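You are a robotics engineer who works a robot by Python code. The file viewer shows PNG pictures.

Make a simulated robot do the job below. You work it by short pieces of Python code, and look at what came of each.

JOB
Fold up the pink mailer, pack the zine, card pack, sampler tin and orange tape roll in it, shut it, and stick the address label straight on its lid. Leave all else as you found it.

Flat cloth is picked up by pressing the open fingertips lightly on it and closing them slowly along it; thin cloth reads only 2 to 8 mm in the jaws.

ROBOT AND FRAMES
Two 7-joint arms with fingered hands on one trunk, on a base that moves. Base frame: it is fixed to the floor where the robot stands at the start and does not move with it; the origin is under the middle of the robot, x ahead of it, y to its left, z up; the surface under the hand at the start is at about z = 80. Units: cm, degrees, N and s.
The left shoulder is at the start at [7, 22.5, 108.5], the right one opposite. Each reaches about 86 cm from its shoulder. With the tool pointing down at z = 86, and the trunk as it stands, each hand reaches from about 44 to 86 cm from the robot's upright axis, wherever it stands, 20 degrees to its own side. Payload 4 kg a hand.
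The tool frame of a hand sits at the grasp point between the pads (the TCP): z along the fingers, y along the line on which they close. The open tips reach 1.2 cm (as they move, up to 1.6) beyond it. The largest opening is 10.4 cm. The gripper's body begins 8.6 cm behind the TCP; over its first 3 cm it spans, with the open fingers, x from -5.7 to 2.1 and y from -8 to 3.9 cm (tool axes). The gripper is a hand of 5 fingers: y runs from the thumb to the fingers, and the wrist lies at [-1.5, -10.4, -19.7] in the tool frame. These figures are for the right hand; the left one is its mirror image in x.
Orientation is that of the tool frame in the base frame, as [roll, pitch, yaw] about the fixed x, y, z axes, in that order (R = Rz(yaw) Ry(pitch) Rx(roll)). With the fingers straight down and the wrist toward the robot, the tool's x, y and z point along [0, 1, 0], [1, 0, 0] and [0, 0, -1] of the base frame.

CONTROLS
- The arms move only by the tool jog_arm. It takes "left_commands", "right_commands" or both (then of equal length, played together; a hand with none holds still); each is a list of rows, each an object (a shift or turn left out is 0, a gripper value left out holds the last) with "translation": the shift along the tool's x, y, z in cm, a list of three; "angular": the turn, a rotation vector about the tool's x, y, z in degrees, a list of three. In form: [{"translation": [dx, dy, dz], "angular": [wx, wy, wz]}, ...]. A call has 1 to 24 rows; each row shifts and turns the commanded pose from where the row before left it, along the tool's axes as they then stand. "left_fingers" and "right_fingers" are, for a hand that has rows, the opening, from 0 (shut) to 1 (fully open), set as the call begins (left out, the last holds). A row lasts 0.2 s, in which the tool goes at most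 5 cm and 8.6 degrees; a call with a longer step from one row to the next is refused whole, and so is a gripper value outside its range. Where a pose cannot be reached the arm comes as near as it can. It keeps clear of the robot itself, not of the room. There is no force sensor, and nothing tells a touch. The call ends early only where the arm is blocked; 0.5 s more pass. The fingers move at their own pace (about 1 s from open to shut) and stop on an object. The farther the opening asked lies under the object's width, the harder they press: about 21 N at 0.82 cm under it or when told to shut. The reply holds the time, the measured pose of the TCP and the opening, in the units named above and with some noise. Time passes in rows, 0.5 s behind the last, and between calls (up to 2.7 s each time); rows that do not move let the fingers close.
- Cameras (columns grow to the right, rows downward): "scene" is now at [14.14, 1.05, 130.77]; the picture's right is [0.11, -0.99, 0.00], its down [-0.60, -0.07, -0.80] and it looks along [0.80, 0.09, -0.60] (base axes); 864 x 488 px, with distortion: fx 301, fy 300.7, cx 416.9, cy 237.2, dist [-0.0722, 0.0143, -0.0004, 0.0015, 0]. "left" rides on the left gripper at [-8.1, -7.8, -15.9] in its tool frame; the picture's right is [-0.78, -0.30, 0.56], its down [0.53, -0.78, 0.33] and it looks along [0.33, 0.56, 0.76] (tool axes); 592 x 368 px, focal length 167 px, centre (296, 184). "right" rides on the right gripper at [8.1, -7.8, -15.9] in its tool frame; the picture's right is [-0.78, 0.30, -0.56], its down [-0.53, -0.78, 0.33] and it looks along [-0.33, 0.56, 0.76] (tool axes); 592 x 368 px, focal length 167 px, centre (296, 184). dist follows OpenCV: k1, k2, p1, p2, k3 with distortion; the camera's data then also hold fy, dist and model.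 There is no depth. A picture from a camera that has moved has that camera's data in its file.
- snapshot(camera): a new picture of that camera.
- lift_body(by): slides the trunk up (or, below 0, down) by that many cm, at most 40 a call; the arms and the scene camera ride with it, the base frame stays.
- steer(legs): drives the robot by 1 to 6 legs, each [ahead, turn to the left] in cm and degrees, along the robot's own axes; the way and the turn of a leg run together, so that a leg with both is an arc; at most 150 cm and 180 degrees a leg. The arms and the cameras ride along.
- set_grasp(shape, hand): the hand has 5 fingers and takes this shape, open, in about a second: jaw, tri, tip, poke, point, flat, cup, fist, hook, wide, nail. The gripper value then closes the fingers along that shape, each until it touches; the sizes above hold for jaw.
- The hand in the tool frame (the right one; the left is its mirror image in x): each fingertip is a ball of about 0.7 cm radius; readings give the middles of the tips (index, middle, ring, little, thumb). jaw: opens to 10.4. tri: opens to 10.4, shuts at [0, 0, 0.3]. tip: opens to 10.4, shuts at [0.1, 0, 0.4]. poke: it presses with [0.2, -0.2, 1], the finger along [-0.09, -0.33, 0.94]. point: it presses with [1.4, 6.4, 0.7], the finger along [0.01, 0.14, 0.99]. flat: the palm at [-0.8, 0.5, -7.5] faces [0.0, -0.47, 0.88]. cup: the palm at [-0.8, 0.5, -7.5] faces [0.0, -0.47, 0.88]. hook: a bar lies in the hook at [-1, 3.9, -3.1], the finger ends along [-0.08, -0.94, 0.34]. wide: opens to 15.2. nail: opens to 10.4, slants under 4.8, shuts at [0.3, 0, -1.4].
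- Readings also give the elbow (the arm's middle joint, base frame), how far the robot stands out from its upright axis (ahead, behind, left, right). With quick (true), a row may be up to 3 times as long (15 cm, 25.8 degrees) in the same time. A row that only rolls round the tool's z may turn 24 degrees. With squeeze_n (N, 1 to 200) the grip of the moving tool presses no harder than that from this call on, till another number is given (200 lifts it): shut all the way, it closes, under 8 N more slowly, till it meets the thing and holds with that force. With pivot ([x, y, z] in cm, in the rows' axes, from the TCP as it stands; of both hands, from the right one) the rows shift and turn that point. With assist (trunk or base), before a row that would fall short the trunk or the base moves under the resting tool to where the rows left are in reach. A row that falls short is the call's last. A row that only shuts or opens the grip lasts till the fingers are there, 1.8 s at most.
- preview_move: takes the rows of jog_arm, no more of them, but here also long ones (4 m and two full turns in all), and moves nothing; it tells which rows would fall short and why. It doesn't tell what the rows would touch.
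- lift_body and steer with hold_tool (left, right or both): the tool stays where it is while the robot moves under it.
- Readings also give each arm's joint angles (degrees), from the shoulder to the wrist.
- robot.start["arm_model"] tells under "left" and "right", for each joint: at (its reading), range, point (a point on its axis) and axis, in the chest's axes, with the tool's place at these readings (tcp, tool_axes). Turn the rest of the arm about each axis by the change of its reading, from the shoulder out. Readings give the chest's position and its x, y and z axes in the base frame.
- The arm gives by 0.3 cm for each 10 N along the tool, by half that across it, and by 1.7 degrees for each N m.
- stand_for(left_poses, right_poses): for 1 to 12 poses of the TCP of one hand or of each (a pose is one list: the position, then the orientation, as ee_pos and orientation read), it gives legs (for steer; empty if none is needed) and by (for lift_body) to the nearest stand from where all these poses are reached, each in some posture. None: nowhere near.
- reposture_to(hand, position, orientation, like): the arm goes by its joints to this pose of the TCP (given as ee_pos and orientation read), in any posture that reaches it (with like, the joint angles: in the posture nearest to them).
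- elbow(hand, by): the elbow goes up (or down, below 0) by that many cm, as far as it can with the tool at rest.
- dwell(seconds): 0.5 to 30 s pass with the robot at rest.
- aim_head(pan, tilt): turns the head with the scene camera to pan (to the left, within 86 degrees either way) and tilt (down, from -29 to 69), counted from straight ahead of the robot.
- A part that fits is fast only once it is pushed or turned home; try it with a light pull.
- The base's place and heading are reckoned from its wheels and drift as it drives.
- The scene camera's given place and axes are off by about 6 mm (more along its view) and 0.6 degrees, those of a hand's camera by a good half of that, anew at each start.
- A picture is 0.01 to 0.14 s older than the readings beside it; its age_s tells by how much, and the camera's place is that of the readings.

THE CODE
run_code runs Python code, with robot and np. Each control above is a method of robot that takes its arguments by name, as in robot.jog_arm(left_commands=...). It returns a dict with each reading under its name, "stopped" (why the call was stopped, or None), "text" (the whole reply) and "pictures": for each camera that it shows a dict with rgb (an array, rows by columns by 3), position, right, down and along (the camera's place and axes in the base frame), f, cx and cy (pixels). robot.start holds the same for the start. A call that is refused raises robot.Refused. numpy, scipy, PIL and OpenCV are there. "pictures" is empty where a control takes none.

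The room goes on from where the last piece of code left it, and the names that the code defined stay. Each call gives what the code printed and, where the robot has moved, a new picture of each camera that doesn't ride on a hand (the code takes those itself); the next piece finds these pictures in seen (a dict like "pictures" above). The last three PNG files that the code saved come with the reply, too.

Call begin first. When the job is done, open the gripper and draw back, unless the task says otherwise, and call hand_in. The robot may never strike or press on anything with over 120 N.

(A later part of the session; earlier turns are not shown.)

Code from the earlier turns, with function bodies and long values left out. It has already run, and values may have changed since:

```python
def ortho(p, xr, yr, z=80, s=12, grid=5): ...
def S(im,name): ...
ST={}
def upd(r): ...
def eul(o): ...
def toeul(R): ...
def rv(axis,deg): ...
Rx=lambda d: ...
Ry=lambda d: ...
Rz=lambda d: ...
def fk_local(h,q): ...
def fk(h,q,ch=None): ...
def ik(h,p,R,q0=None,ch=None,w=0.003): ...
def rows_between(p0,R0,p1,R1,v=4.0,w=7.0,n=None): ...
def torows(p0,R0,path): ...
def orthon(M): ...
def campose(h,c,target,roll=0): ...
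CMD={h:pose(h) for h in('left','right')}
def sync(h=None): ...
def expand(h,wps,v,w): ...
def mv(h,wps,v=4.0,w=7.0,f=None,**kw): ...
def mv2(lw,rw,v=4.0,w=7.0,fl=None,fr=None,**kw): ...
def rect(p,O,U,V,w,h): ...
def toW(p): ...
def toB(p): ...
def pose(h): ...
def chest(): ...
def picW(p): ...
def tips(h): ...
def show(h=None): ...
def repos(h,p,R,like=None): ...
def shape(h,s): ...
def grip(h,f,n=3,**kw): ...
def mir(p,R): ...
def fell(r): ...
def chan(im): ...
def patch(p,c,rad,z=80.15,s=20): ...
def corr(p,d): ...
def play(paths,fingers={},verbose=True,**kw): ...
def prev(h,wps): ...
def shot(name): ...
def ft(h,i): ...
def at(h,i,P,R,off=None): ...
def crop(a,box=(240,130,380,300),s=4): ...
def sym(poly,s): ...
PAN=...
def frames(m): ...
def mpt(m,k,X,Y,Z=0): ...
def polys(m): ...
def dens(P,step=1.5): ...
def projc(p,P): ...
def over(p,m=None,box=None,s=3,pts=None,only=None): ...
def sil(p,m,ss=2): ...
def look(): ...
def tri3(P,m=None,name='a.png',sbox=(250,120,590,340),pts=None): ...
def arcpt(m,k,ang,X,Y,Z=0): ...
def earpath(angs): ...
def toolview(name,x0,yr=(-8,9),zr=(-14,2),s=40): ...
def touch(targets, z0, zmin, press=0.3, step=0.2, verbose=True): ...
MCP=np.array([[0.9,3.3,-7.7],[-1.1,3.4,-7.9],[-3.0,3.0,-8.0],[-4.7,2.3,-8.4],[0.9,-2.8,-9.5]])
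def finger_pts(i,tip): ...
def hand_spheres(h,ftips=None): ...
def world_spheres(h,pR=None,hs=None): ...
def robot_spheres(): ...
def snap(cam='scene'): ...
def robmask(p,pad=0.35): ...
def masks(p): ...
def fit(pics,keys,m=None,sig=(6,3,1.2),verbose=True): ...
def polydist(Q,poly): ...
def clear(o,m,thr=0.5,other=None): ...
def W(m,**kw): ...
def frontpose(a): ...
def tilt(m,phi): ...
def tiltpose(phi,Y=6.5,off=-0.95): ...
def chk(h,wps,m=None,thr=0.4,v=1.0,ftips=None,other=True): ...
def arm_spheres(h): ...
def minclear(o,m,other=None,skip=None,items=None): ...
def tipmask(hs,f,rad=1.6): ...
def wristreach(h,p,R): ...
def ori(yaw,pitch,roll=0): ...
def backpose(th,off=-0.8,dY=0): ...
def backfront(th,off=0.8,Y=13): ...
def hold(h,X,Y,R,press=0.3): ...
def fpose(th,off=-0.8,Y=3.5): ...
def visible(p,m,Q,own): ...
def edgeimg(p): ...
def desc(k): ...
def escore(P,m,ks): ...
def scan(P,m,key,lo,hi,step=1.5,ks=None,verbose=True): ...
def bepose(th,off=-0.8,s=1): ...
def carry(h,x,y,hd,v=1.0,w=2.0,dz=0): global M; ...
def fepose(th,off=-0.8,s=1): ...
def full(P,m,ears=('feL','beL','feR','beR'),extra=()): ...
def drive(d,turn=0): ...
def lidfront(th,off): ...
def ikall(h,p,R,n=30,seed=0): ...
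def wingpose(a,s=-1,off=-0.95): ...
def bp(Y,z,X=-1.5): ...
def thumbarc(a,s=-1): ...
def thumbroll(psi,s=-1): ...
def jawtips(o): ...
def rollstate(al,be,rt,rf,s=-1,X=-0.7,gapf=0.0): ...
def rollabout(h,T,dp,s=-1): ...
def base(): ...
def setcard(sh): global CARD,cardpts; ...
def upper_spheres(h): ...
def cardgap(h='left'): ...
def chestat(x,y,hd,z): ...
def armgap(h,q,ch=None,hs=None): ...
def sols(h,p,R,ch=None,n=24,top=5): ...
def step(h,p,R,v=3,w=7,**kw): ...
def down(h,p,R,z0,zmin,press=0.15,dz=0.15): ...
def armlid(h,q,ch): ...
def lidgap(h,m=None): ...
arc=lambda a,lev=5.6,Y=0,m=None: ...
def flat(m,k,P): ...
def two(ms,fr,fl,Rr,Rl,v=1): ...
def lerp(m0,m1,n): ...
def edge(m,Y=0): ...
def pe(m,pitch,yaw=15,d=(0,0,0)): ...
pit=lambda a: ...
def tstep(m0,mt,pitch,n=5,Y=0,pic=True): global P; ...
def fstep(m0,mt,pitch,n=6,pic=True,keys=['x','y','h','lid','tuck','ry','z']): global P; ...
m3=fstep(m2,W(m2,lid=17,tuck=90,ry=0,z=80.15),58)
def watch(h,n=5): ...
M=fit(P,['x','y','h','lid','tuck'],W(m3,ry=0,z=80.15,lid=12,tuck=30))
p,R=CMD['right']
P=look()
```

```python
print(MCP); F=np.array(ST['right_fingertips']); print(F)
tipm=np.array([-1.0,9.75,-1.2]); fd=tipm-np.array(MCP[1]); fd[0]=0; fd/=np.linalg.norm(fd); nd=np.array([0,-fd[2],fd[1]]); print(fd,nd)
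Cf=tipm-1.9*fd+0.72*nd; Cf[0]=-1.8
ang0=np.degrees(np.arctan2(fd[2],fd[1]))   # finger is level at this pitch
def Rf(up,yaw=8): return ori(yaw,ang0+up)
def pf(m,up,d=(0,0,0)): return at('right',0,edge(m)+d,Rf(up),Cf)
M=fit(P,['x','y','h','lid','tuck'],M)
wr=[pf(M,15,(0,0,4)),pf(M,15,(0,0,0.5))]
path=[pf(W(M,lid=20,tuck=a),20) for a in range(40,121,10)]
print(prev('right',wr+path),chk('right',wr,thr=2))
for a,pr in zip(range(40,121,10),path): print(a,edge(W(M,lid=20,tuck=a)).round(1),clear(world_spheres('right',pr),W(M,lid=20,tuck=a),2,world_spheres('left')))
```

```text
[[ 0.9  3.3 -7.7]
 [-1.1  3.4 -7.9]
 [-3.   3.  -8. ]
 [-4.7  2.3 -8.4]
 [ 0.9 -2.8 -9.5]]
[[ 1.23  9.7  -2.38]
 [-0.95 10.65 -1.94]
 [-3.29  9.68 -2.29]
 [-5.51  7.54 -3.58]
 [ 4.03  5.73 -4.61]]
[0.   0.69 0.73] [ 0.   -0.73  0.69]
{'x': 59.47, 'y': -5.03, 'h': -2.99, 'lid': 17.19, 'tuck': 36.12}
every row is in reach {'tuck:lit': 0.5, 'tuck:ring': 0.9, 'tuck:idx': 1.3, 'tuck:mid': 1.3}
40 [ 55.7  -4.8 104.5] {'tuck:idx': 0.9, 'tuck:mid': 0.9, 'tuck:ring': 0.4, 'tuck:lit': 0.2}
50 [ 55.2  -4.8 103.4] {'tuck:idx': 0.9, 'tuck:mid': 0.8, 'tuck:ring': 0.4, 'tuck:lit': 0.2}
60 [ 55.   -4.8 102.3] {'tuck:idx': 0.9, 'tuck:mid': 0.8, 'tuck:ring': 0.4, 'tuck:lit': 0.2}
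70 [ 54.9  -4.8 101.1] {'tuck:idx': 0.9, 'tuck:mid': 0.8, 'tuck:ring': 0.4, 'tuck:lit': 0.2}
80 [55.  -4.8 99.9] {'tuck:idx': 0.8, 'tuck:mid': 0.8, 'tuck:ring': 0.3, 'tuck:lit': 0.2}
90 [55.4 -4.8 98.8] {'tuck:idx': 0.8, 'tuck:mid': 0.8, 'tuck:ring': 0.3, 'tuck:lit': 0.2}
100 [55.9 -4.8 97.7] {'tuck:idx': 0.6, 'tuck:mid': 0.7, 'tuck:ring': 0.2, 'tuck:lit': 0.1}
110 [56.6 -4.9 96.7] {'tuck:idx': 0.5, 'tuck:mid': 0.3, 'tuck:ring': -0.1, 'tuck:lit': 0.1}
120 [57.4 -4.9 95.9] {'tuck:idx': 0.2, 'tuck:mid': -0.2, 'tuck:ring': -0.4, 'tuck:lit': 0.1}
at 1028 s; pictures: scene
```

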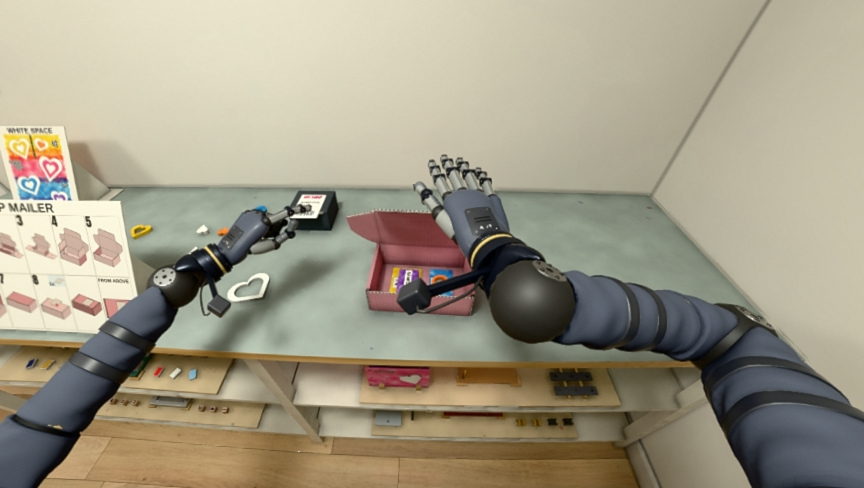

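```python
fd=np.array([0,0.772,0.635]); nd=np.array([0,-0.635,0.772]); ang0=np.degrees(np.arctan2(fd[2],fd[1]))
Cf=5.1*fd-7.25*nd+[-1.0,0,0]
def Rf(up,yaw=0): return ori(yaw,ang0+up)
wr=[pf(M,15,(0,0,4)),pf(M,18,(0,0,0.5)),pf(M,18)]
path=[pf(W(M,lid=20,tuck=a),21) for a in range(42,83,5)]
t=prev('right',wr+path); print(t,chk('right',wr,thr=2))
if 'short' not in t:
    mv('right',wr[:2],v=2.5,verbose=False); show('right')
    mv('right',wr[2:]+path,v=0.7,w=4)
    P=look(); m1=fit(P,['x','y','h','lid','tuck','ry','z'],W(M,lid=20,tuck=78)); p,R=pose('right'); print((edge(m1)-p)@R@np.array([fd,nd]).T)
    tri3(P,m1,'a.png',sbox=(290,130,560,340))
```

```text
every row is in reach {'tuck:lit': 0.8, 'tuck:idx': 0.2, 'tuck:mid': 0.2, 'tuck:ring': -0.1}
right [54.35 -3.88 97.52] [122.8  -0.1  87.4] w 0.01 flat q [ 50.1  19.4 -84.9 110.4 -42.7 -90.7  85.8] elb [ 29.86 -35.19  98.35]
right at [52.88 -3.68 91.27] [119.2   0.1  87.7] err [-0.08  0.03  0.19] [-0.1 -0.4  0.2] w 0.01
{'x': 61.84, 'y': -5.19, 'h': -4.04, 'lid': 29.23, 'tuck': 63.55, 'ry': -0.48, 'z': 80.21}
[ 5.1  -7.13]
at 1033 s; pictures: scene, a.png
```

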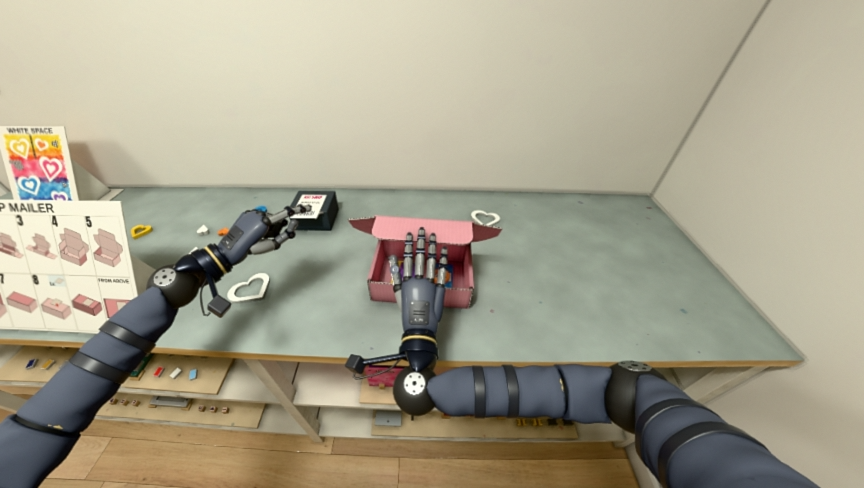

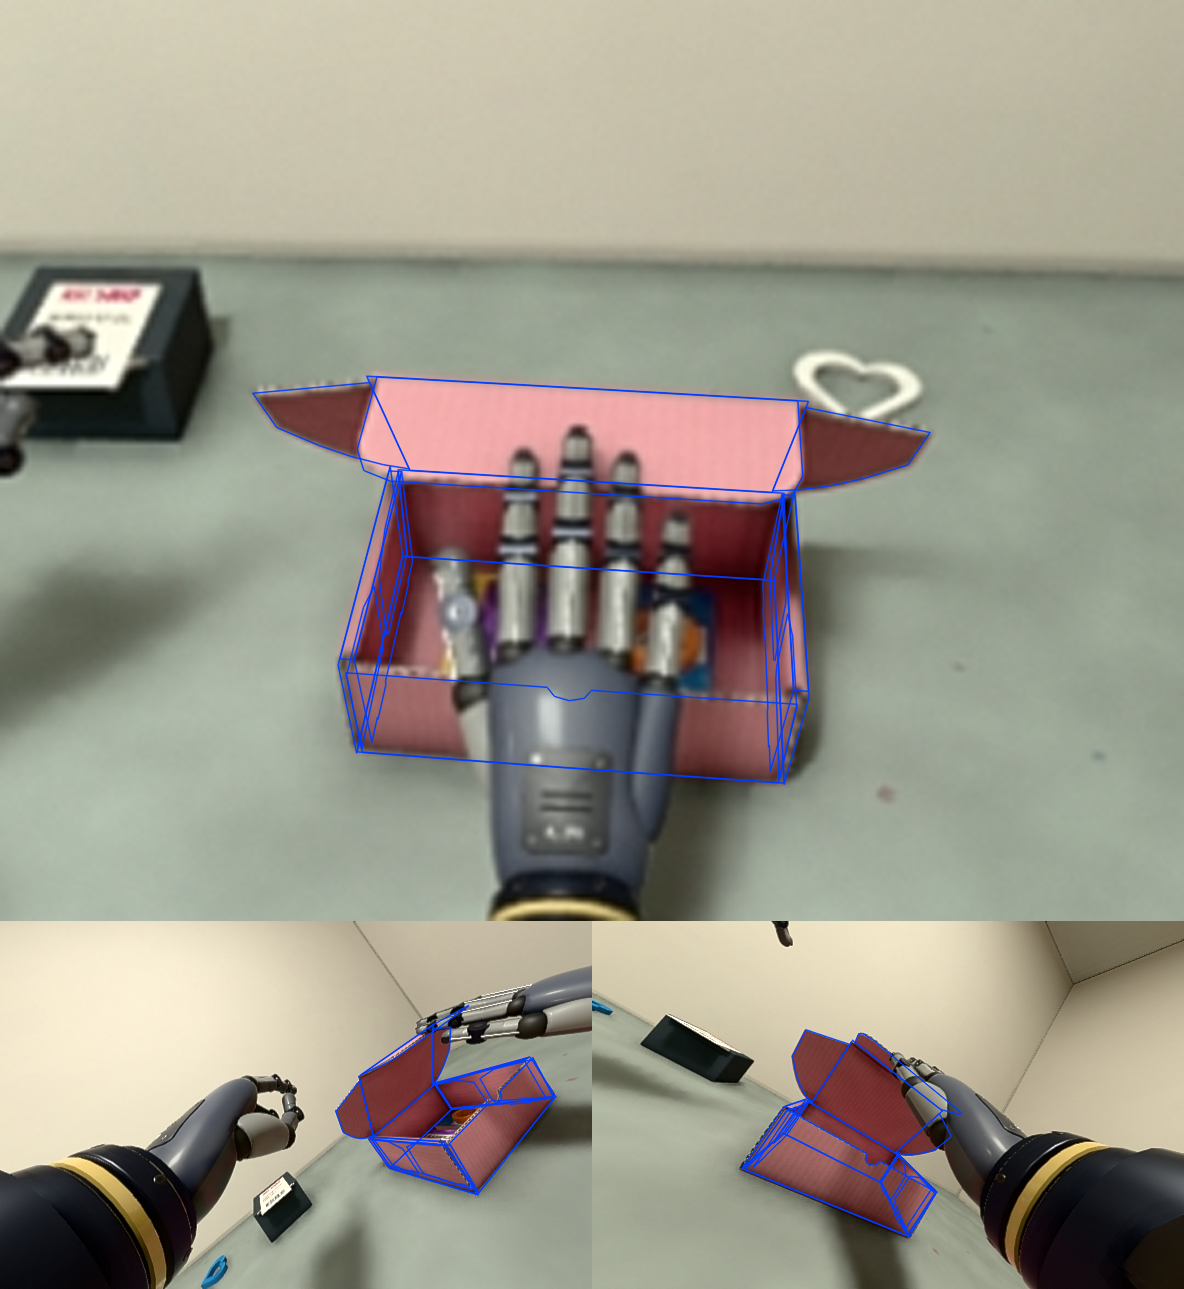

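```python
M=W(m1,ry=0,z=80.15); RM=Rz(M['h']); IL=np.array([-1.38,6.3,-0.05]); IR=np.array([1.38,6.3,-0.05])
def box(X,Y,z,m=None): return mpt(m or M,'base',X,Y,z-80.15)
print(mpt(M,'sL',0,np.array(PAN['sL'][3])[:,1].mean()), flat(M,'base',mpt(M,'sL',0,np.array(PAN['sL'][3])[:,1].mean())))
for yaw,pit_ in [(-55,30),(-45,30),(-60,20),(-45,20)]:
    Rh=ori(yaw,pit_); wl=[at('left',0,box(-8,20,96),Rh,IL),at('left',0,box(-5,11.1,91),Rh,IL),at('left',0,box(-5,11.1,88.3),Rh,IL)]
    print(yaw,pit_,prev('left',wl)[:80],chk('left',wl,thr=2.5))
    print('   ',[clear(world_spheres('left',wl[-1]),W(M,lid=20,tuck=a),2.5,world_spheres('right',pf(W(M,lid=20,tuck=a),21))) for a in (90,120)])
```

```text
[62.64  6.15 87.66] [ 0.   11.36  7.51]
-55 30 every row is in reach {'feL:idx': 0.1, 'oL:idx': 0.1, 'sL:idx': -0.1, 'iL:idx': -0.1, 'oL:thumb': 2.0, 'front:idx': 2.2, 'front:thumb': 2.4, 'sL:thumb': 2.0}
    [{'front:idx': 2.2, 'front:thumb': 2.4, 'feL:idx': 0.1, 'oL:idx': 0.1, 'oL:thumb': 2.0, 'sL:idx': -0.1, 'sL:thumb': 2.0, 'iL:idx': -0.1}, {'front:idx': 2.2, 'front:thumb': 2.4, 'feL:idx': 0.1, 'oL:idx': 0.1, 'oL:thumb': 2.0, 'sL:idx': -0.1, 'sL:thumb': 2.0, 'iL:idx': -0.1}]
-45 30 every row is in reach {'feL:idx': 0.1, 'oL:idx': 0.1, 'sL:idx': -0.1, 'iL:idx': -0.1, 'front:thumb': 2.0, 'oL:thumb': 1.6, 'sL:thumb': 1.7, 'front:idx': 2.2, 'feL:thumb': 2.1, 'iL:thumb': 2.3}
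    [{'front:idx': 2.2, 'front:thumb': 2.0, 'feL:idx': 0.1, 'feL:thumb': 2.1, 'oL:idx': 0.1, 'oL:thumb': 1.6, 'sL:idx': -0.1, 'sL:thumb': 1.7, 'iL:idx': -0.1, 'iL:thumb': 2.3}, {'front:idx': 2.2, 'front:thumb': 2.0, 'feL:idx': 0.1, 'feL:thumb': 2.1, 'oL:idx': 0.1, 'oL:thumb': 1.6, 'sL:idx': -0.1, 'sL:thumb': 1.7, 'iL:idx': -0.1, 'iL:thumb': 2.3}]
-60 20 every row is in reach {'feL:idx': 0.1, 'oL:idx': 0.1, 'sL:idx': -0.1, 'iL:idx': -0.1, 'front:idx': 2.2, 'oL:thumb': 2.4, 'sL:thumb': 2.4}
    [{'front:idx': 2.2, 'feL:idx': 0.1, 'oL:idx': 0.1, 'oL:thumb': 2.4, 'sL:idx': -0.1, 'sL:thumb': 2.4, 'iL:idx': -0.1}, {'front:idx': 2.2, 'feL:idx': 0.1, 'oL:idx': 0.1, 'oL:thumb': 2.4, 'sL:idx': -0.1, 'sL:thumb': 2.4, 'iL:idx': -0.1}]
-45 20 every row is in reach {'feL:idx': 0.1, 'oL:idx': 0.1, 'sL:idx': -0.1, 'iL:idx': -0.1, 'front:idx': 2.2, 'front:thumb': 2.3, 'feL:thumb': 2.4, 'oL:thumb': 1.9, 'sL:thumb': 2.0}
    [{'front:idx': 2.2, 'front:thumb': 2.3, 'feL:idx': 0.1, 'feL:thumb': 2.4, 'oL:idx': 0.1, 'oL:thumb': 1.9, 'sL:idx': -0.1, 'sL:thumb': 2.0, 'iL:idx': -0.1}, {'front:idx': 2.2, 'front:thumb': 2.3, 'feL:idx': 0.1, 'feL:thumb': 2.4, 'oL:idx': 0.1, 'oL:thumb': 1.9, 'sL:idx': -0.1, 'sL:thumb': 2.0, 'iL:idx': -0.1}]
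at 1033 s; pictures: scene
```

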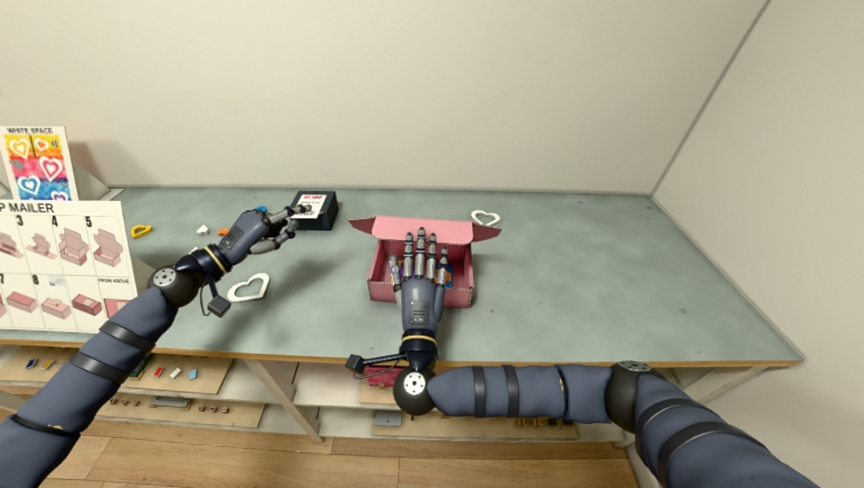

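```python
Rh=ori(-55,28); wl=[at('left',0,box(-8,20,96),Rh,IL),at('left',0,box(-5,11.1,91),Rh,IL),at('left',0,box(-5,11.1,88.8),Rh,IL)]
mv('left',wl,v=2); show('left'); print(flat(M,'base',tips('left')[0]),ST['left_fingertips'][0],cardgap('left'))
P=look(); m1=fit(P,['x','y','h','lid','tuck'],M)
S(np.hstack([over(P[0],m1,(340,250,420,320),8),over(P[1],m1,(240,140,340,210),8)]),'a.png')
```

```text
left at [55.78 11.61 85.7 ] [151.6  -0.1  31.1] err [-0.2  -0.09 -0.1 ] [-0.3 -0.3  0.1] w 9.61
left [55.78 11.61 85.7 ] [151.6  -0.1  31.1] w 9.61 point q [ 35.7  45.4 -45.   88.3 -75.6  38.6 123.6] elb [19.48 41.12 99.55]
[-5.2  11.02  8.6 ] [-1.38, 6.3, -0.06] 23.1
{'x': 62.09, 'y': -5.33, 'h': -4.0, 'lid': 31.19, 'tuck': 58.02}
at 1037 s; pictures: scene, a.png
```

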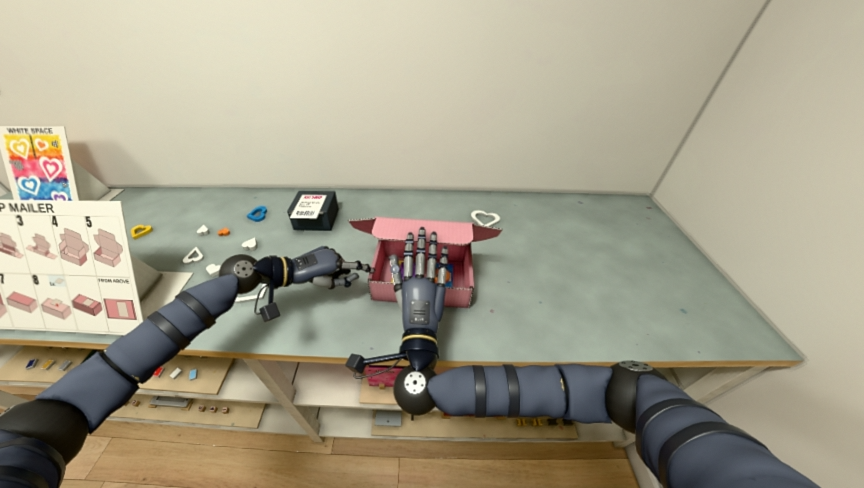

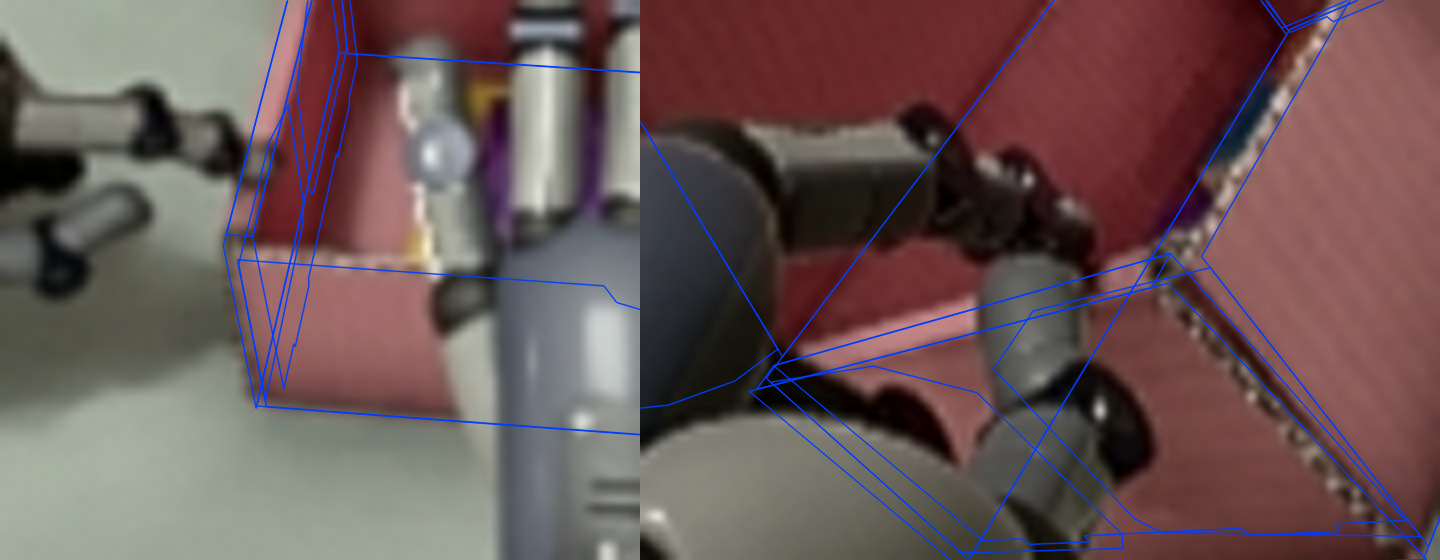

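```python
M=m1; RM=Rz(M['h']); q=box(-5,11.5,88.8)
mv('left',[at('left',0,q,Rh,IL)],v=1,verbose=False)
mv('left',[at('left',0,q-[0,0,1.3],Rh,IL)],v=0.4); print(flat(M,'base',tips('left')[0]),ST['left_fingertips'][0])
def estep(m0,mt,up,n=8):
    global P
    p,R=CMD['right']; off=p+R@Cf-edge(m0); u0=np.degrees(np.arccos(-R[2,2]))-ang0
    mv('right',[at('right',0,edge(m)+off,Rf(u0+(up-u0)*(i+1)/n),Cf) for i,m in enumerate(lerp(m0,mt,n))],v=0.7,w=4)
    P=look(); m=fit(P,['x','y','h','lid','tuck'],mt); p,R=pose('right'); print(off.round(2),(edge(m)-p)@R@np.array([fd,nd]).T)
    tri3(P,m,'a.png',sbox=(290,130,560,340)); return m
m2=estep(M,W(M,lid=18,tuck=95),22)
```

```text
left at [56.17 11.81 84.92] [150.9  -0.1  31. ] err [-0.06 -0.14  0.42] [-0.9 -0.7  0. ] w 0.0
[-4.96 11.12  8.11] [-1.44, 6.68, -0.11]
right at [56.71 -3.94 90.03] [118.2   0.   85.9] err [-0.06 -0.02  0.32] [-0.  -0.4 -0.1] w 0.01
{'x': 61.98, 'y': -5.32, 'h': -3.92, 'lid': 18.25, 'tuck': 104.19}
[ 0.11  0.02 -0.26] [ 5.03 -6.11]
at 1041 s; pictures: scene, a.png
```

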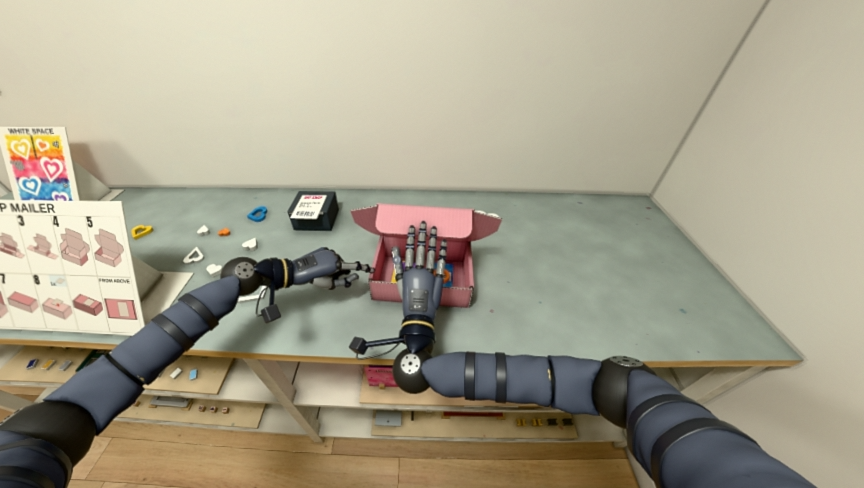

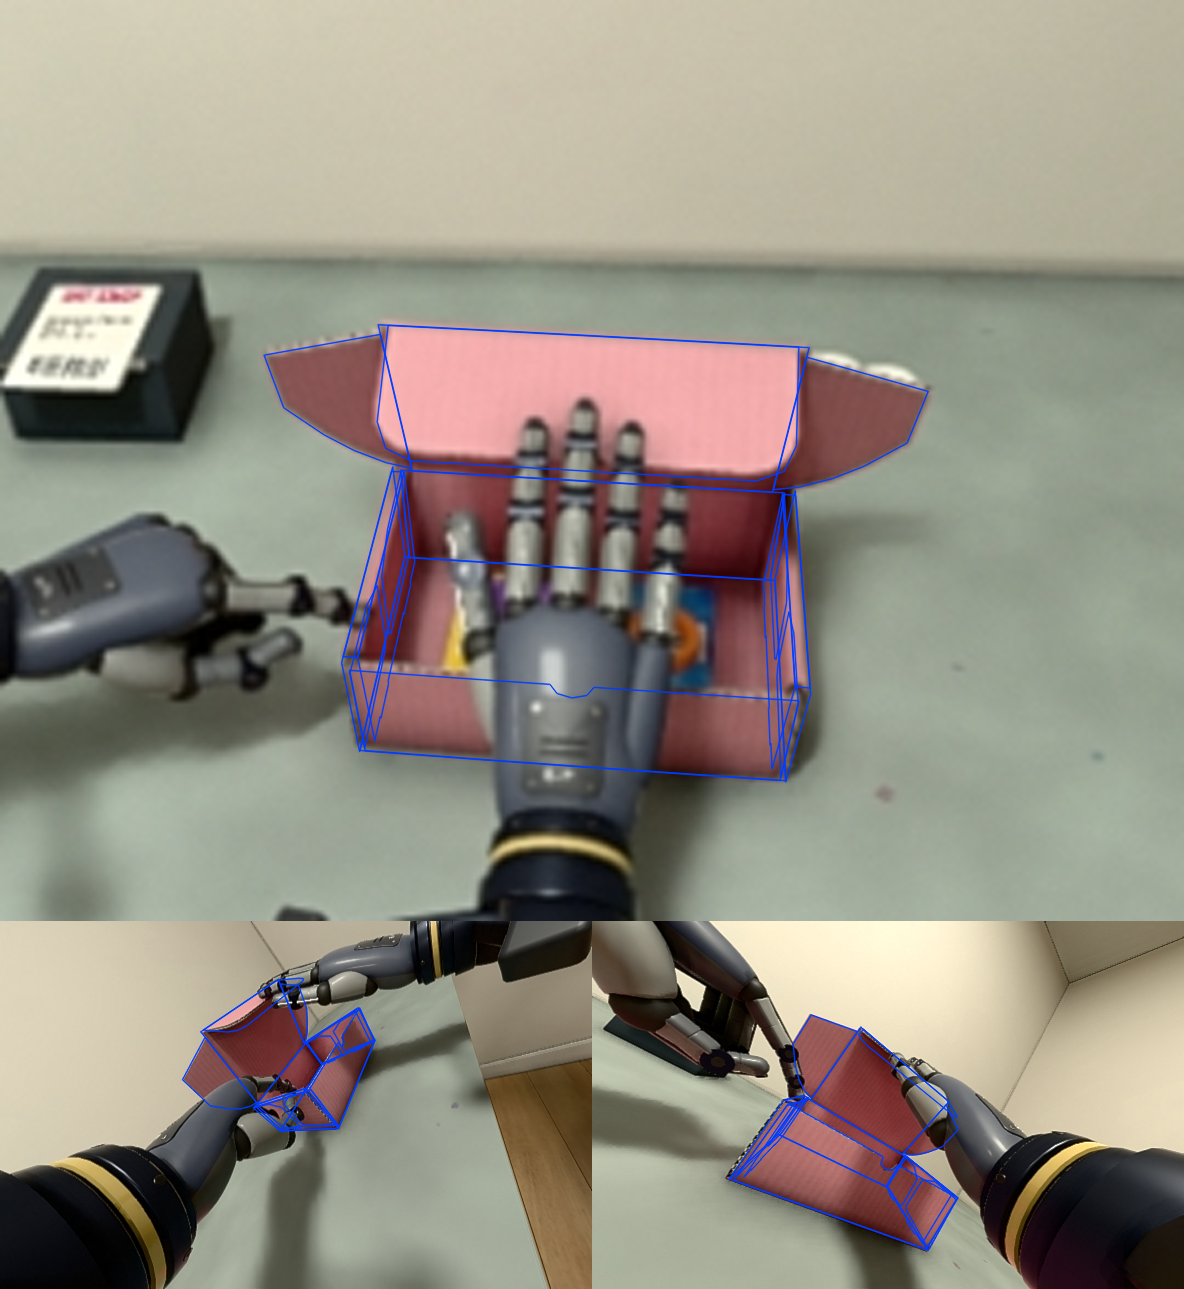

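```python
m2=W(m2,tuck=95)
m3=estep(m2,W(m2,lid=8,tuck=114),22,n=6)
upd(robot.dwell(seconds=1.0))
p,R=CMD['right']
mv('right',[(p+[-1.2,0,1.5],R),(p+[-2.5,0,4],R),(p+[-4,0,8],Rf(15))],v=0.9)
P=look(); M=fit(P,['x','y','h','lid','tuck'],W(m3,lid=12,tuck=82)); tri3(P,M,'b.png',sbox=(290,130,560,340))
```

```text
right at [59.58 -4.27 89.74] [118.2   0.   86. ] err [-0.22 -0.14  0.33] [-0.  -0.4 -0. ] w 0.01
{'x': 62.02, 'y': -5.39, 'h': -3.89, 'lid': 8.72, 'tuck': 113.76}
[ 0.27  0.02 -0.22] [ 4.92 -7.1 ]
right at [55.98 -4.28 97.28] [125.6   0.1  86.2] err [ 0.17 -0.15 -0.13] [-0.1  0.   0.2] w 9.59
{'x': 62.06, 'y': -5.33, 'h': -3.69, 'lid': 12.04, 'tuck': 83.08}
at 1047 s; pictures: scene, a.png, b.png
```

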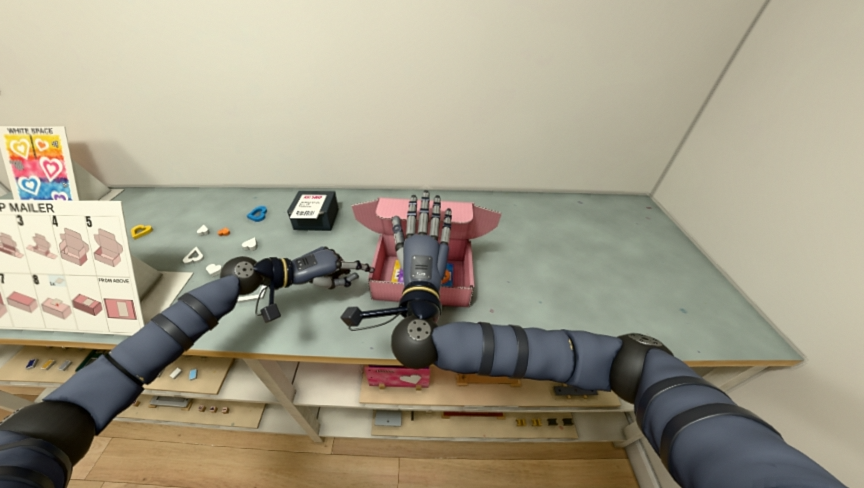

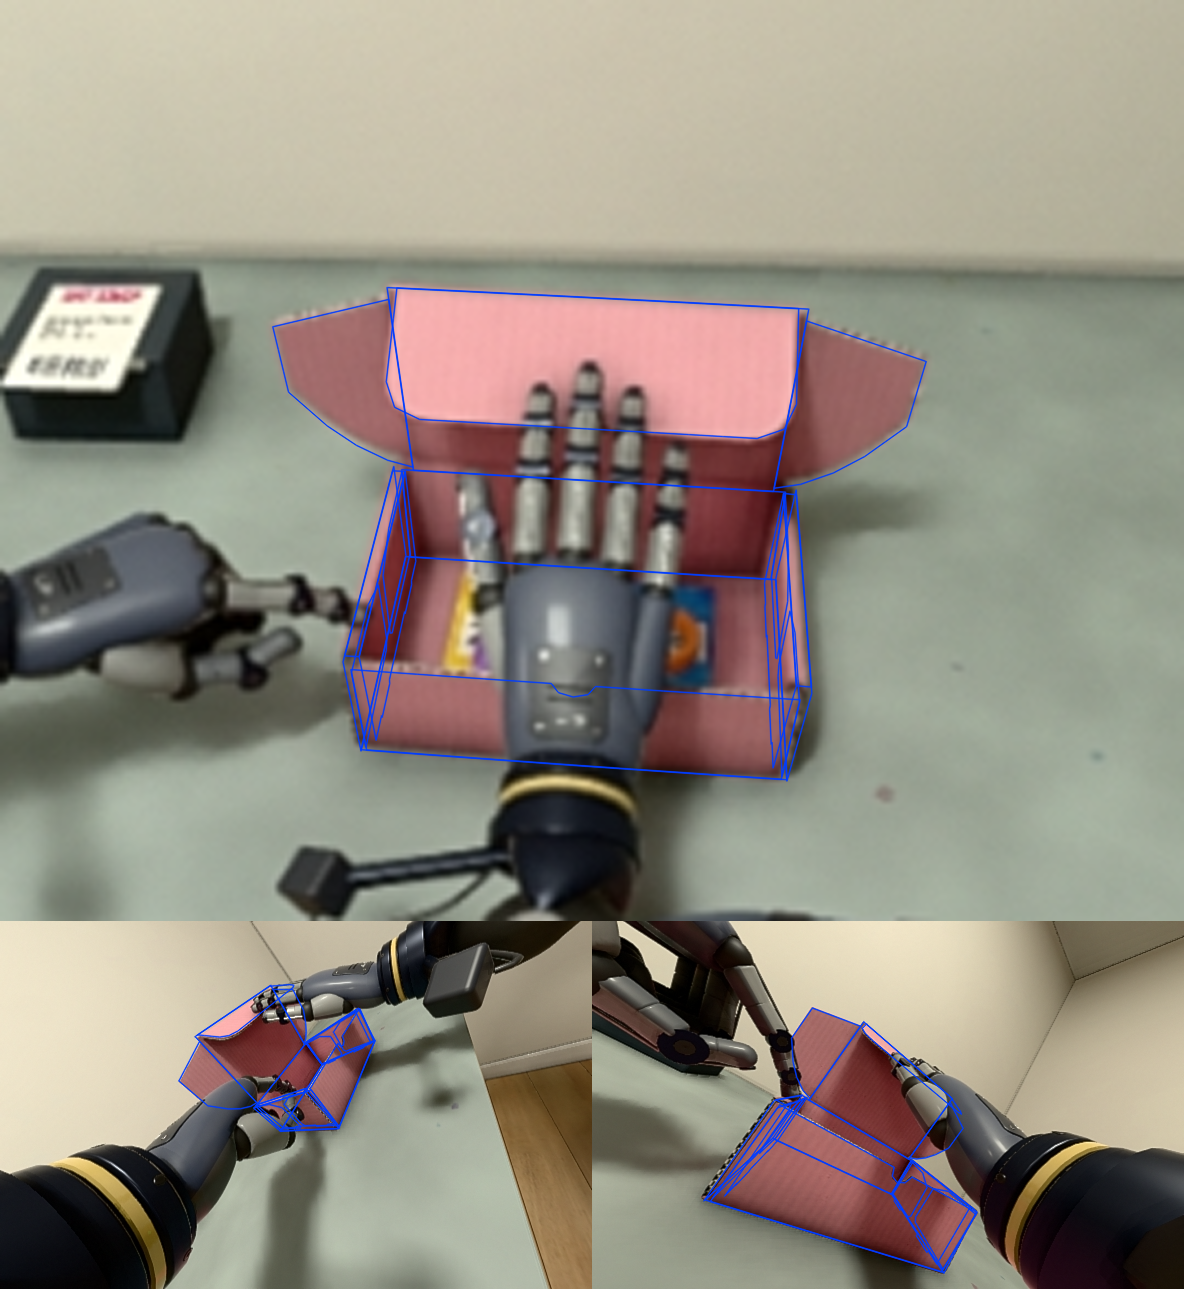

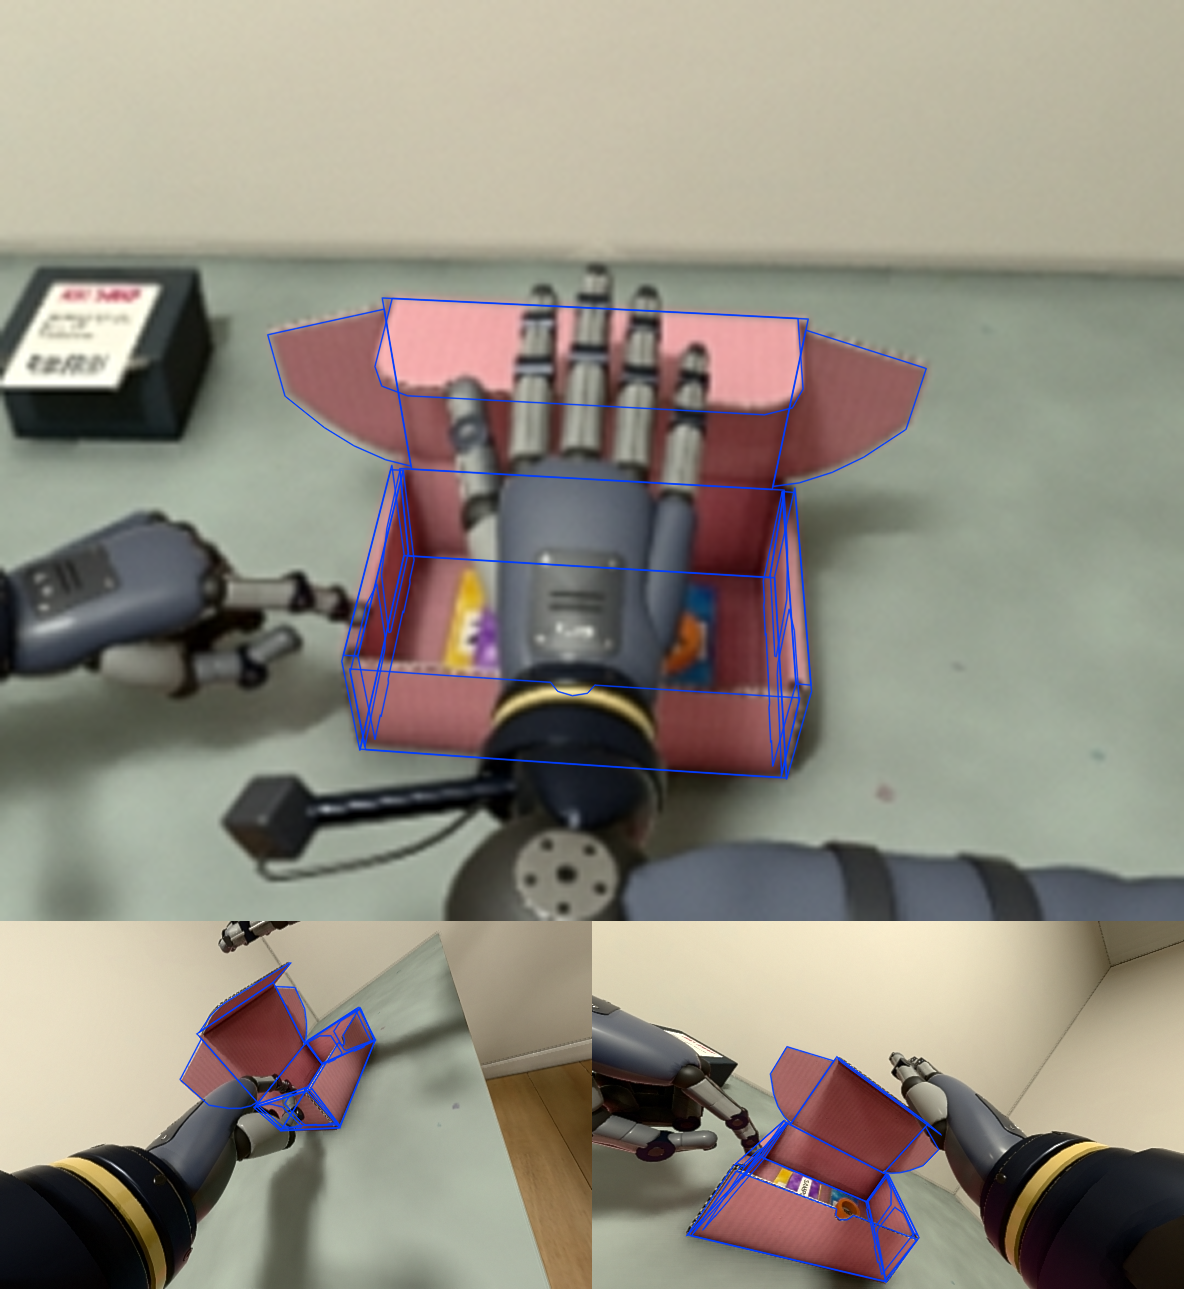

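```python
p,R=CMD['left']; mv('left',[(p+[0,0,2.5],R),(p+[-3,8,8],R)],v=1.5)
p,R=CMD['right']; step('right',p+[-3,-12,2],ori(25,40))
shape('left','tri'); shape('right','tri'); sync()
play({'left':[CMD['left']]*5,'right':[CMD['right']]*5},{'left':0.33,'right':0.33},verbose=False)
P=look(); M=fit(P,['x','y','h','lid','tuck'],M); RM=Rz(M['h'])
XL=14.82
def fl_pose(h,beta,psi,s=5.1,hh=8.9,m=None,out=0,off=(0,0,0.35)):
    m=m or M; k='dL' if h=='left' else 'dR'; sg=1 if h=='left' else -1
    Rp_=frames(W(m,**{k:psi}))[k][0]; z=-sg*Rp_[:,1]; y=-Rp_[:,2]; R=np.stack([np.cross(y,z),y,z],1)
    return (mpt(W(m,**{k:beta}),k,XL+hh,sg*(10.55+s),0.15)-R@np.array(off)-out*z,R)
psi=lambda b: float(np.interp(b,[0,50,75,120],[0,50,60,60]))
for h in ('left','right'):
    w=[fl_pose(h,0,0,out=6),fl_pose(h,0,0)]; path=[fl_pose(h,b,psi(b)) for b in range(10,111,10)]
    print(h,prev(h,w+path),chk(h,w,thr=1.5))
    q=None
    for pr in expand(h,w,6,20)+path[::3]:
        q,e=ik(h,*pr,q); print('  ',pr[0].round(),q.round(),round(e,2),fk(h,q)[2][3].round())
for b in range(0,121,20):
    mm=W(M,dL=b,dR=b); print(b,clear(world_spheres('left',fl_pose('left',b,psi(b))),mm,1.2,world_spheres('right',fl_pose('right',b,psi(b)))))
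```

```text
left at [53.16 19.77 92.4 ] [152.   -0.1  30.9] err [-0.08 -0.18 -0.1 ] [ 0.1 -0.1 -0.1] w 9.6
right [ 52.94 -16.12  99.54] [140.1  -0.1 111.1] w 9.59 flat q [ 60.2  58.6 -79.  129.2  -5.6 -49.9  81.3] elb [ 22.   -53.52 109.43]
   gap 66.7
{'x': 62.15, 'y': -5.31, 'h': -4.4, 'lid': 12.01, 'tuck': 80.03}
left left hand would fall short: row 1 (row 1: the arm is stretched; short by 1.0 cm and 5.0 degrees; another posture of the arm reaches the last pose; with assist the robot looks for a place from which the rows are in reach) {'dL:idx': 1.5, 'dL:mid': 1.5}
   [56. 19. 93.] [ 38.  50. -36.  80. -58.  54. 126.] 0.0 [ 19.  43. 102.]
   [60. 18. 94.] [ 43.  43. -35.  66. -52.  60. 132.] 0.0 [ 22.  40. 101.]
   [63. 18. 95.] [ 48.  35. -35.  50. -47.  65. 137.] 0.0 [ 26.  37. 101.]
   [66. 17. 95.] [ 53.  27. -33.  32. -42.  71. 143.] 0.0 [ 29.  33. 102.]
   [69. 16. 96.] [ 62.  17. -31.   7. -39.  77. 147.] 0.52 [ 33.  28. 105.]
   [69. 10. 96.] [ 53.  18. -31.  29. -39.  64. 152.] 0.0 [ 30.  28. 101.]
   [68. 10. 96.] [ 40.  22. -27.  52. -38.  45. 155.] 0.0 [25. 30. 96.]
   [65.  9. 95.] [ 16.  10. -12.  83. -44.  10. 145.] 0.0 [15. 24. 88.]
   [64.  7. 95.] [  9. -19.   6.  88. -52.   9. 124.] 0.0 [11.  8. 88.]
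   [63.  4. 95.] [  8. -20.   1.  87.  -3.   8.  75.] 0.02 [11.  7. 88.]
right every row is in reach {'dR:idx': 1.2, 'dR:mid': 1.5}
   [ 55. -18.  99.] [ 56.  63. -74. 119.  -2. -28.  93.] 0.0 [ 19. -55. 110.]
   [ 58. -21.  98.] [ 51.  63. -67. 107.   4.  -7. 101.] 0.0 [ 19. -55. 109.]
   [ 61. -23.  98.] [ 51.  60. -68.  92.  10.  13. 109.] 0.0 [ 20. -54. 108.]
   [ 63. -25.  97.] [ 53.  54. -71.  74.  13.  32. 121.] 0.0 [ 22. -52. 106.]
   [ 66. -28.  96.] [ 54.  45. -72.  52.  16.  51. 134.] 0.0 [ 26. -48. 105.]
   [ 66. -22.  96.] [ 53.  41. -71.  58.  17.  43. 130.] 0.0 [ 26. -47. 104.]
   [ 65. -21.  96.] [ 42.  43. -58.  71.  24.  29. 117.] 0.0 [ 23. -48. 100.]
   [ 63. -20.  95.] [ 27.  39. -52.  92. 103.  38.  28.] 0.01 [ 18. -46.  95.]
   [ 62. -18.  95.] [ 22.  26. -50.  93. 108.  57.  10.] 0.0 [ 18. -39.  91.]
   [ 62. -15.  95.] [ 23.  21. -51.  91. 107.  60.   8.] 0.0 [ 19. -36.  90.]
0 {}
20 {}
40 {}
60 {}
80 {}
100 {'front:palm': 1.2, 'oL:palm': 1.1, 'dL:idx': 0.9, 'dL:mid': 0.9, 'dL:thumb': 1.1}
120 {'front:palm': 0.4, 'feL:palm': 0.7, 'oL:palm': 0.4, 'sL:palm': 0.4, 'iL:palm': 0.6, 'dL:idx': 0.2, 'dL:mid': 0.2, 'dL:thumb': 0.7}
at 1056 s; pictures: scene
```

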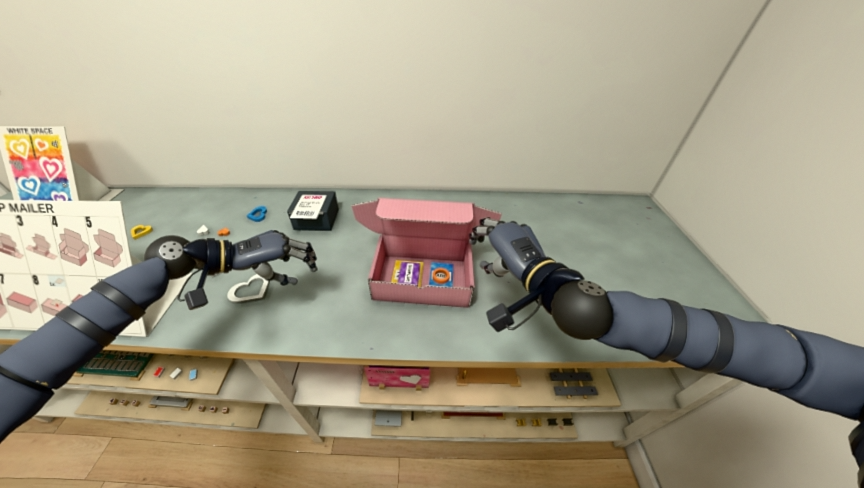

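```python
print(ST['left_width'],ST['right_width'],ST['left_fingertips'],ST['right_fingertips'])
drive(6); show('left'); show('right')
P=look(); M=fit(P,['x','y','h','lid','tuck'],M); RM=Rz(M['h'])
def fl_pose(h,beta,psi,s=5.1,hh=8.9,m=None,out=0,off=(0,0,0.35)):
    m=m or M; k='dL' if h=='left' else 'dR'; sg=1 if h=='left' else -1
    Rp_=frames(W(m,lid=float(np.interp(psi,[0,60],[m['lid'],-6])),**{k:psi}))[k][0]; z=-sg*Rp_[:,1]; y=-Rp_[:,2]; R=np.stack([np.cross(y,z),y,z],1)
    return (mpt(W(m,**{k:beta}),k,XL+hh,sg*(10.55+s),0.15)-R@np.array(off)-out*z,R)
for h in ('left','right'):
    w=[fl_pose(h,0,0,out=5),fl_pose(h,0,0)]; path=[fl_pose(h,b,psi(b)) for b in range(10,111,10)]
    print(h,prev(h,w+path),chk(h,w,thr=1.5))
for b in range(0,121,20):
    mm=W(M,dL=b,dR=b); print(b,clear(world_spheres('left',fl_pose('left',b,psi(b))),mm,2,world_spheres('right',fl_pose('right',b,psi(b)))))
```

```text
3.34 3.31 [[-0.84, 2.4, 0.42], [0.92, 2.39, 0.41], [2.45, -0.69, -5.51], [3.66, -0.8, -6.17], [-0.05, -2.51, 0.31]] [[0.84, 2.39, 0.39], [-0.84, 2.39, 0.38], [-2.58, -0.73, -5.58], [-3.64, -0.85, -6.12], [0.03, -2.53, 0.35]]
drive None [  3.53  -4.12 118.48]
left [53.16 19.78 92.39] [152.   -0.1  30.9] w 3.34 tri q [ 22.   68.3 -32.5 107.3 -61.3  38.3 121.5] elb [ 16.65  48.78 106.57]
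right [ 52.91 -16.31  99.51] [139.8   0.  111. ] w 3.31 tri q [ 56.7  63.  -80.5 140.4 -10.7 -56.7  83.4] elb [ 25.51 -54.74 109.52]
{'x': 62.17, 'y': -5.38, 'h': -4.45, 'lid': 11.87, 'tuck': 80.12}
left every row is in reach {'dL:idx': 1.5, 'dL:mid': 1.5}
right every row is in reach {'dR:mid': 1.0, 'dR:idx': 0.7}
0 {'dL:idx': 1.5, 'dL:mid': 1.5, 'dL:thumb': 1.7}
20 {'dL:idx': 1.5, 'dL:mid': 1.4, 'dL:thumb': 1.7}
40 {'dL:idx': 1.6, 'dL:mid': 1.3, 'dL:thumb': 1.7}
60 {'dL:idx': 1.5, 'dL:mid': 1.3, 'dL:thumb': 1.7}
80 {'dL:idx': 1.3, 'dL:mid': 1.2, 'dL:thumb': 1.6}
100 {'dL:idx': 0.8, 'dL:mid': 0.9, 'dL:thumb': 1.1}
120 {'dL:idx': 0.1, 'dL:mid': 0.4, 'dL:thumb': 0.7}
at 1058 s; pictures: scene
```

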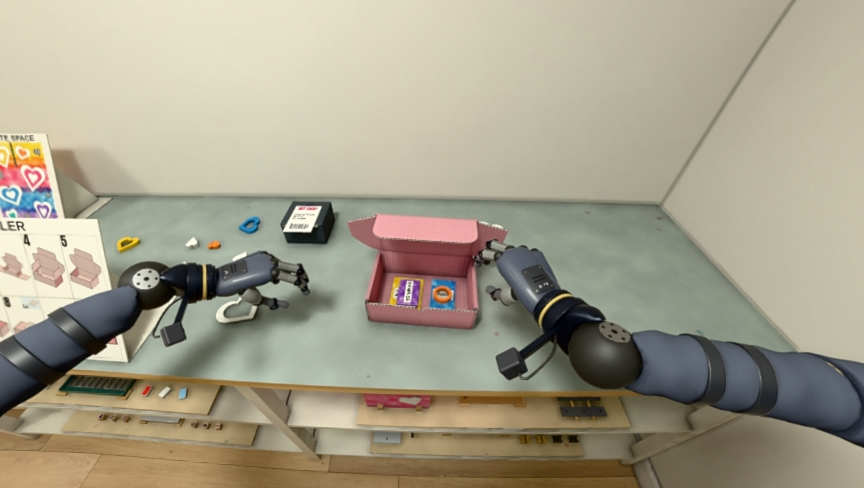

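```python
pr,Rr=fl_pose('right',0,0,out=7); pl,Rl=fl_pose('left',0,0,out=5)
wr=[(pr+[-6,0,0],Rr),(pr,Rr),fl_pose('right',0,0,out=3)]; wl=[(pl+[-4,0,0],Rl),(pl,Rl),fl_pose('left',0,0,out=3)]
print(prev('right',wr),chk('right',wr,thr=1.5),prev('left',wl),chk('left',wl,thr=1.5))
mv('right',wr,v=3); mv('left',wl,v=3); show('left'); show('right'); print(cardgap('left'))
P=look(); M=fit(P,['x','y','h','lid'],M)
mv2([fl_pose('left',0,0)],[fl_pose('right',0,0)])
P=look(); tri3(P,M,'a.png',sbox=(280,150,570,360))
for h,k in (('left','dL'),('right','dR')): print(flat(M,k,tips(h)[[0,1,4]]).round(2))
```

```text
every row is in reach {} every row is in reach {}
right at [ 65.92 -24.59  96.23] [ 89.2 -77.7 176.4] err [-0.08  0.15  0.02] [ 0.2 -0.   0.1] w 3.31
left at [68.89 13.17 96.3 ] [90.7 77.9 -3.5] err [-0.05  0.02  0.09] [0.2 0.2 0.3] w 3.34
left [68.89 13.17 96.3 ] [90.7 77.9 -3.5] w 3.34 tri q [ 41.1  32.8 -37.8  55.8 -28.3  53.5 155.2] elb [30.15 35.73 97.98]
right [ 65.98 -24.6   96.27] [ 89.8 -77.6 176. ] w 3.31 tri q [ 27.1  42.5 -30.9  73.7 -22.2  40.7 151.7] elb [ 24.47 -47.82  97.17]
16.8
{'x': 62.5, 'y': -5.42, 'h': -4.23, 'lid': 12.99}
left at [68.76 10.33 96.23] [91.4 76.4 -3. ] err [-0.06  0.18  0.06] [ 0.3 -0.2 -0.1] w 3.34
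right at [ 66.41 -21.8   96.04] [ 89.  -76.5 176.6] err [-0.05 -0.04 -0.13] [ 0.2 -0.1 -0.1] w 3.31
[[24.64 15.74 -2.18]
 [22.88 15.76 -2.18]
 [23.84 15.87  2.72]]
[[ 24.45 -15.66  -2.17]
 [ 22.77 -15.67  -2.17]
 [ 23.63 -15.68   2.75]]
at 1067 s; pictures: scene, a.png
```

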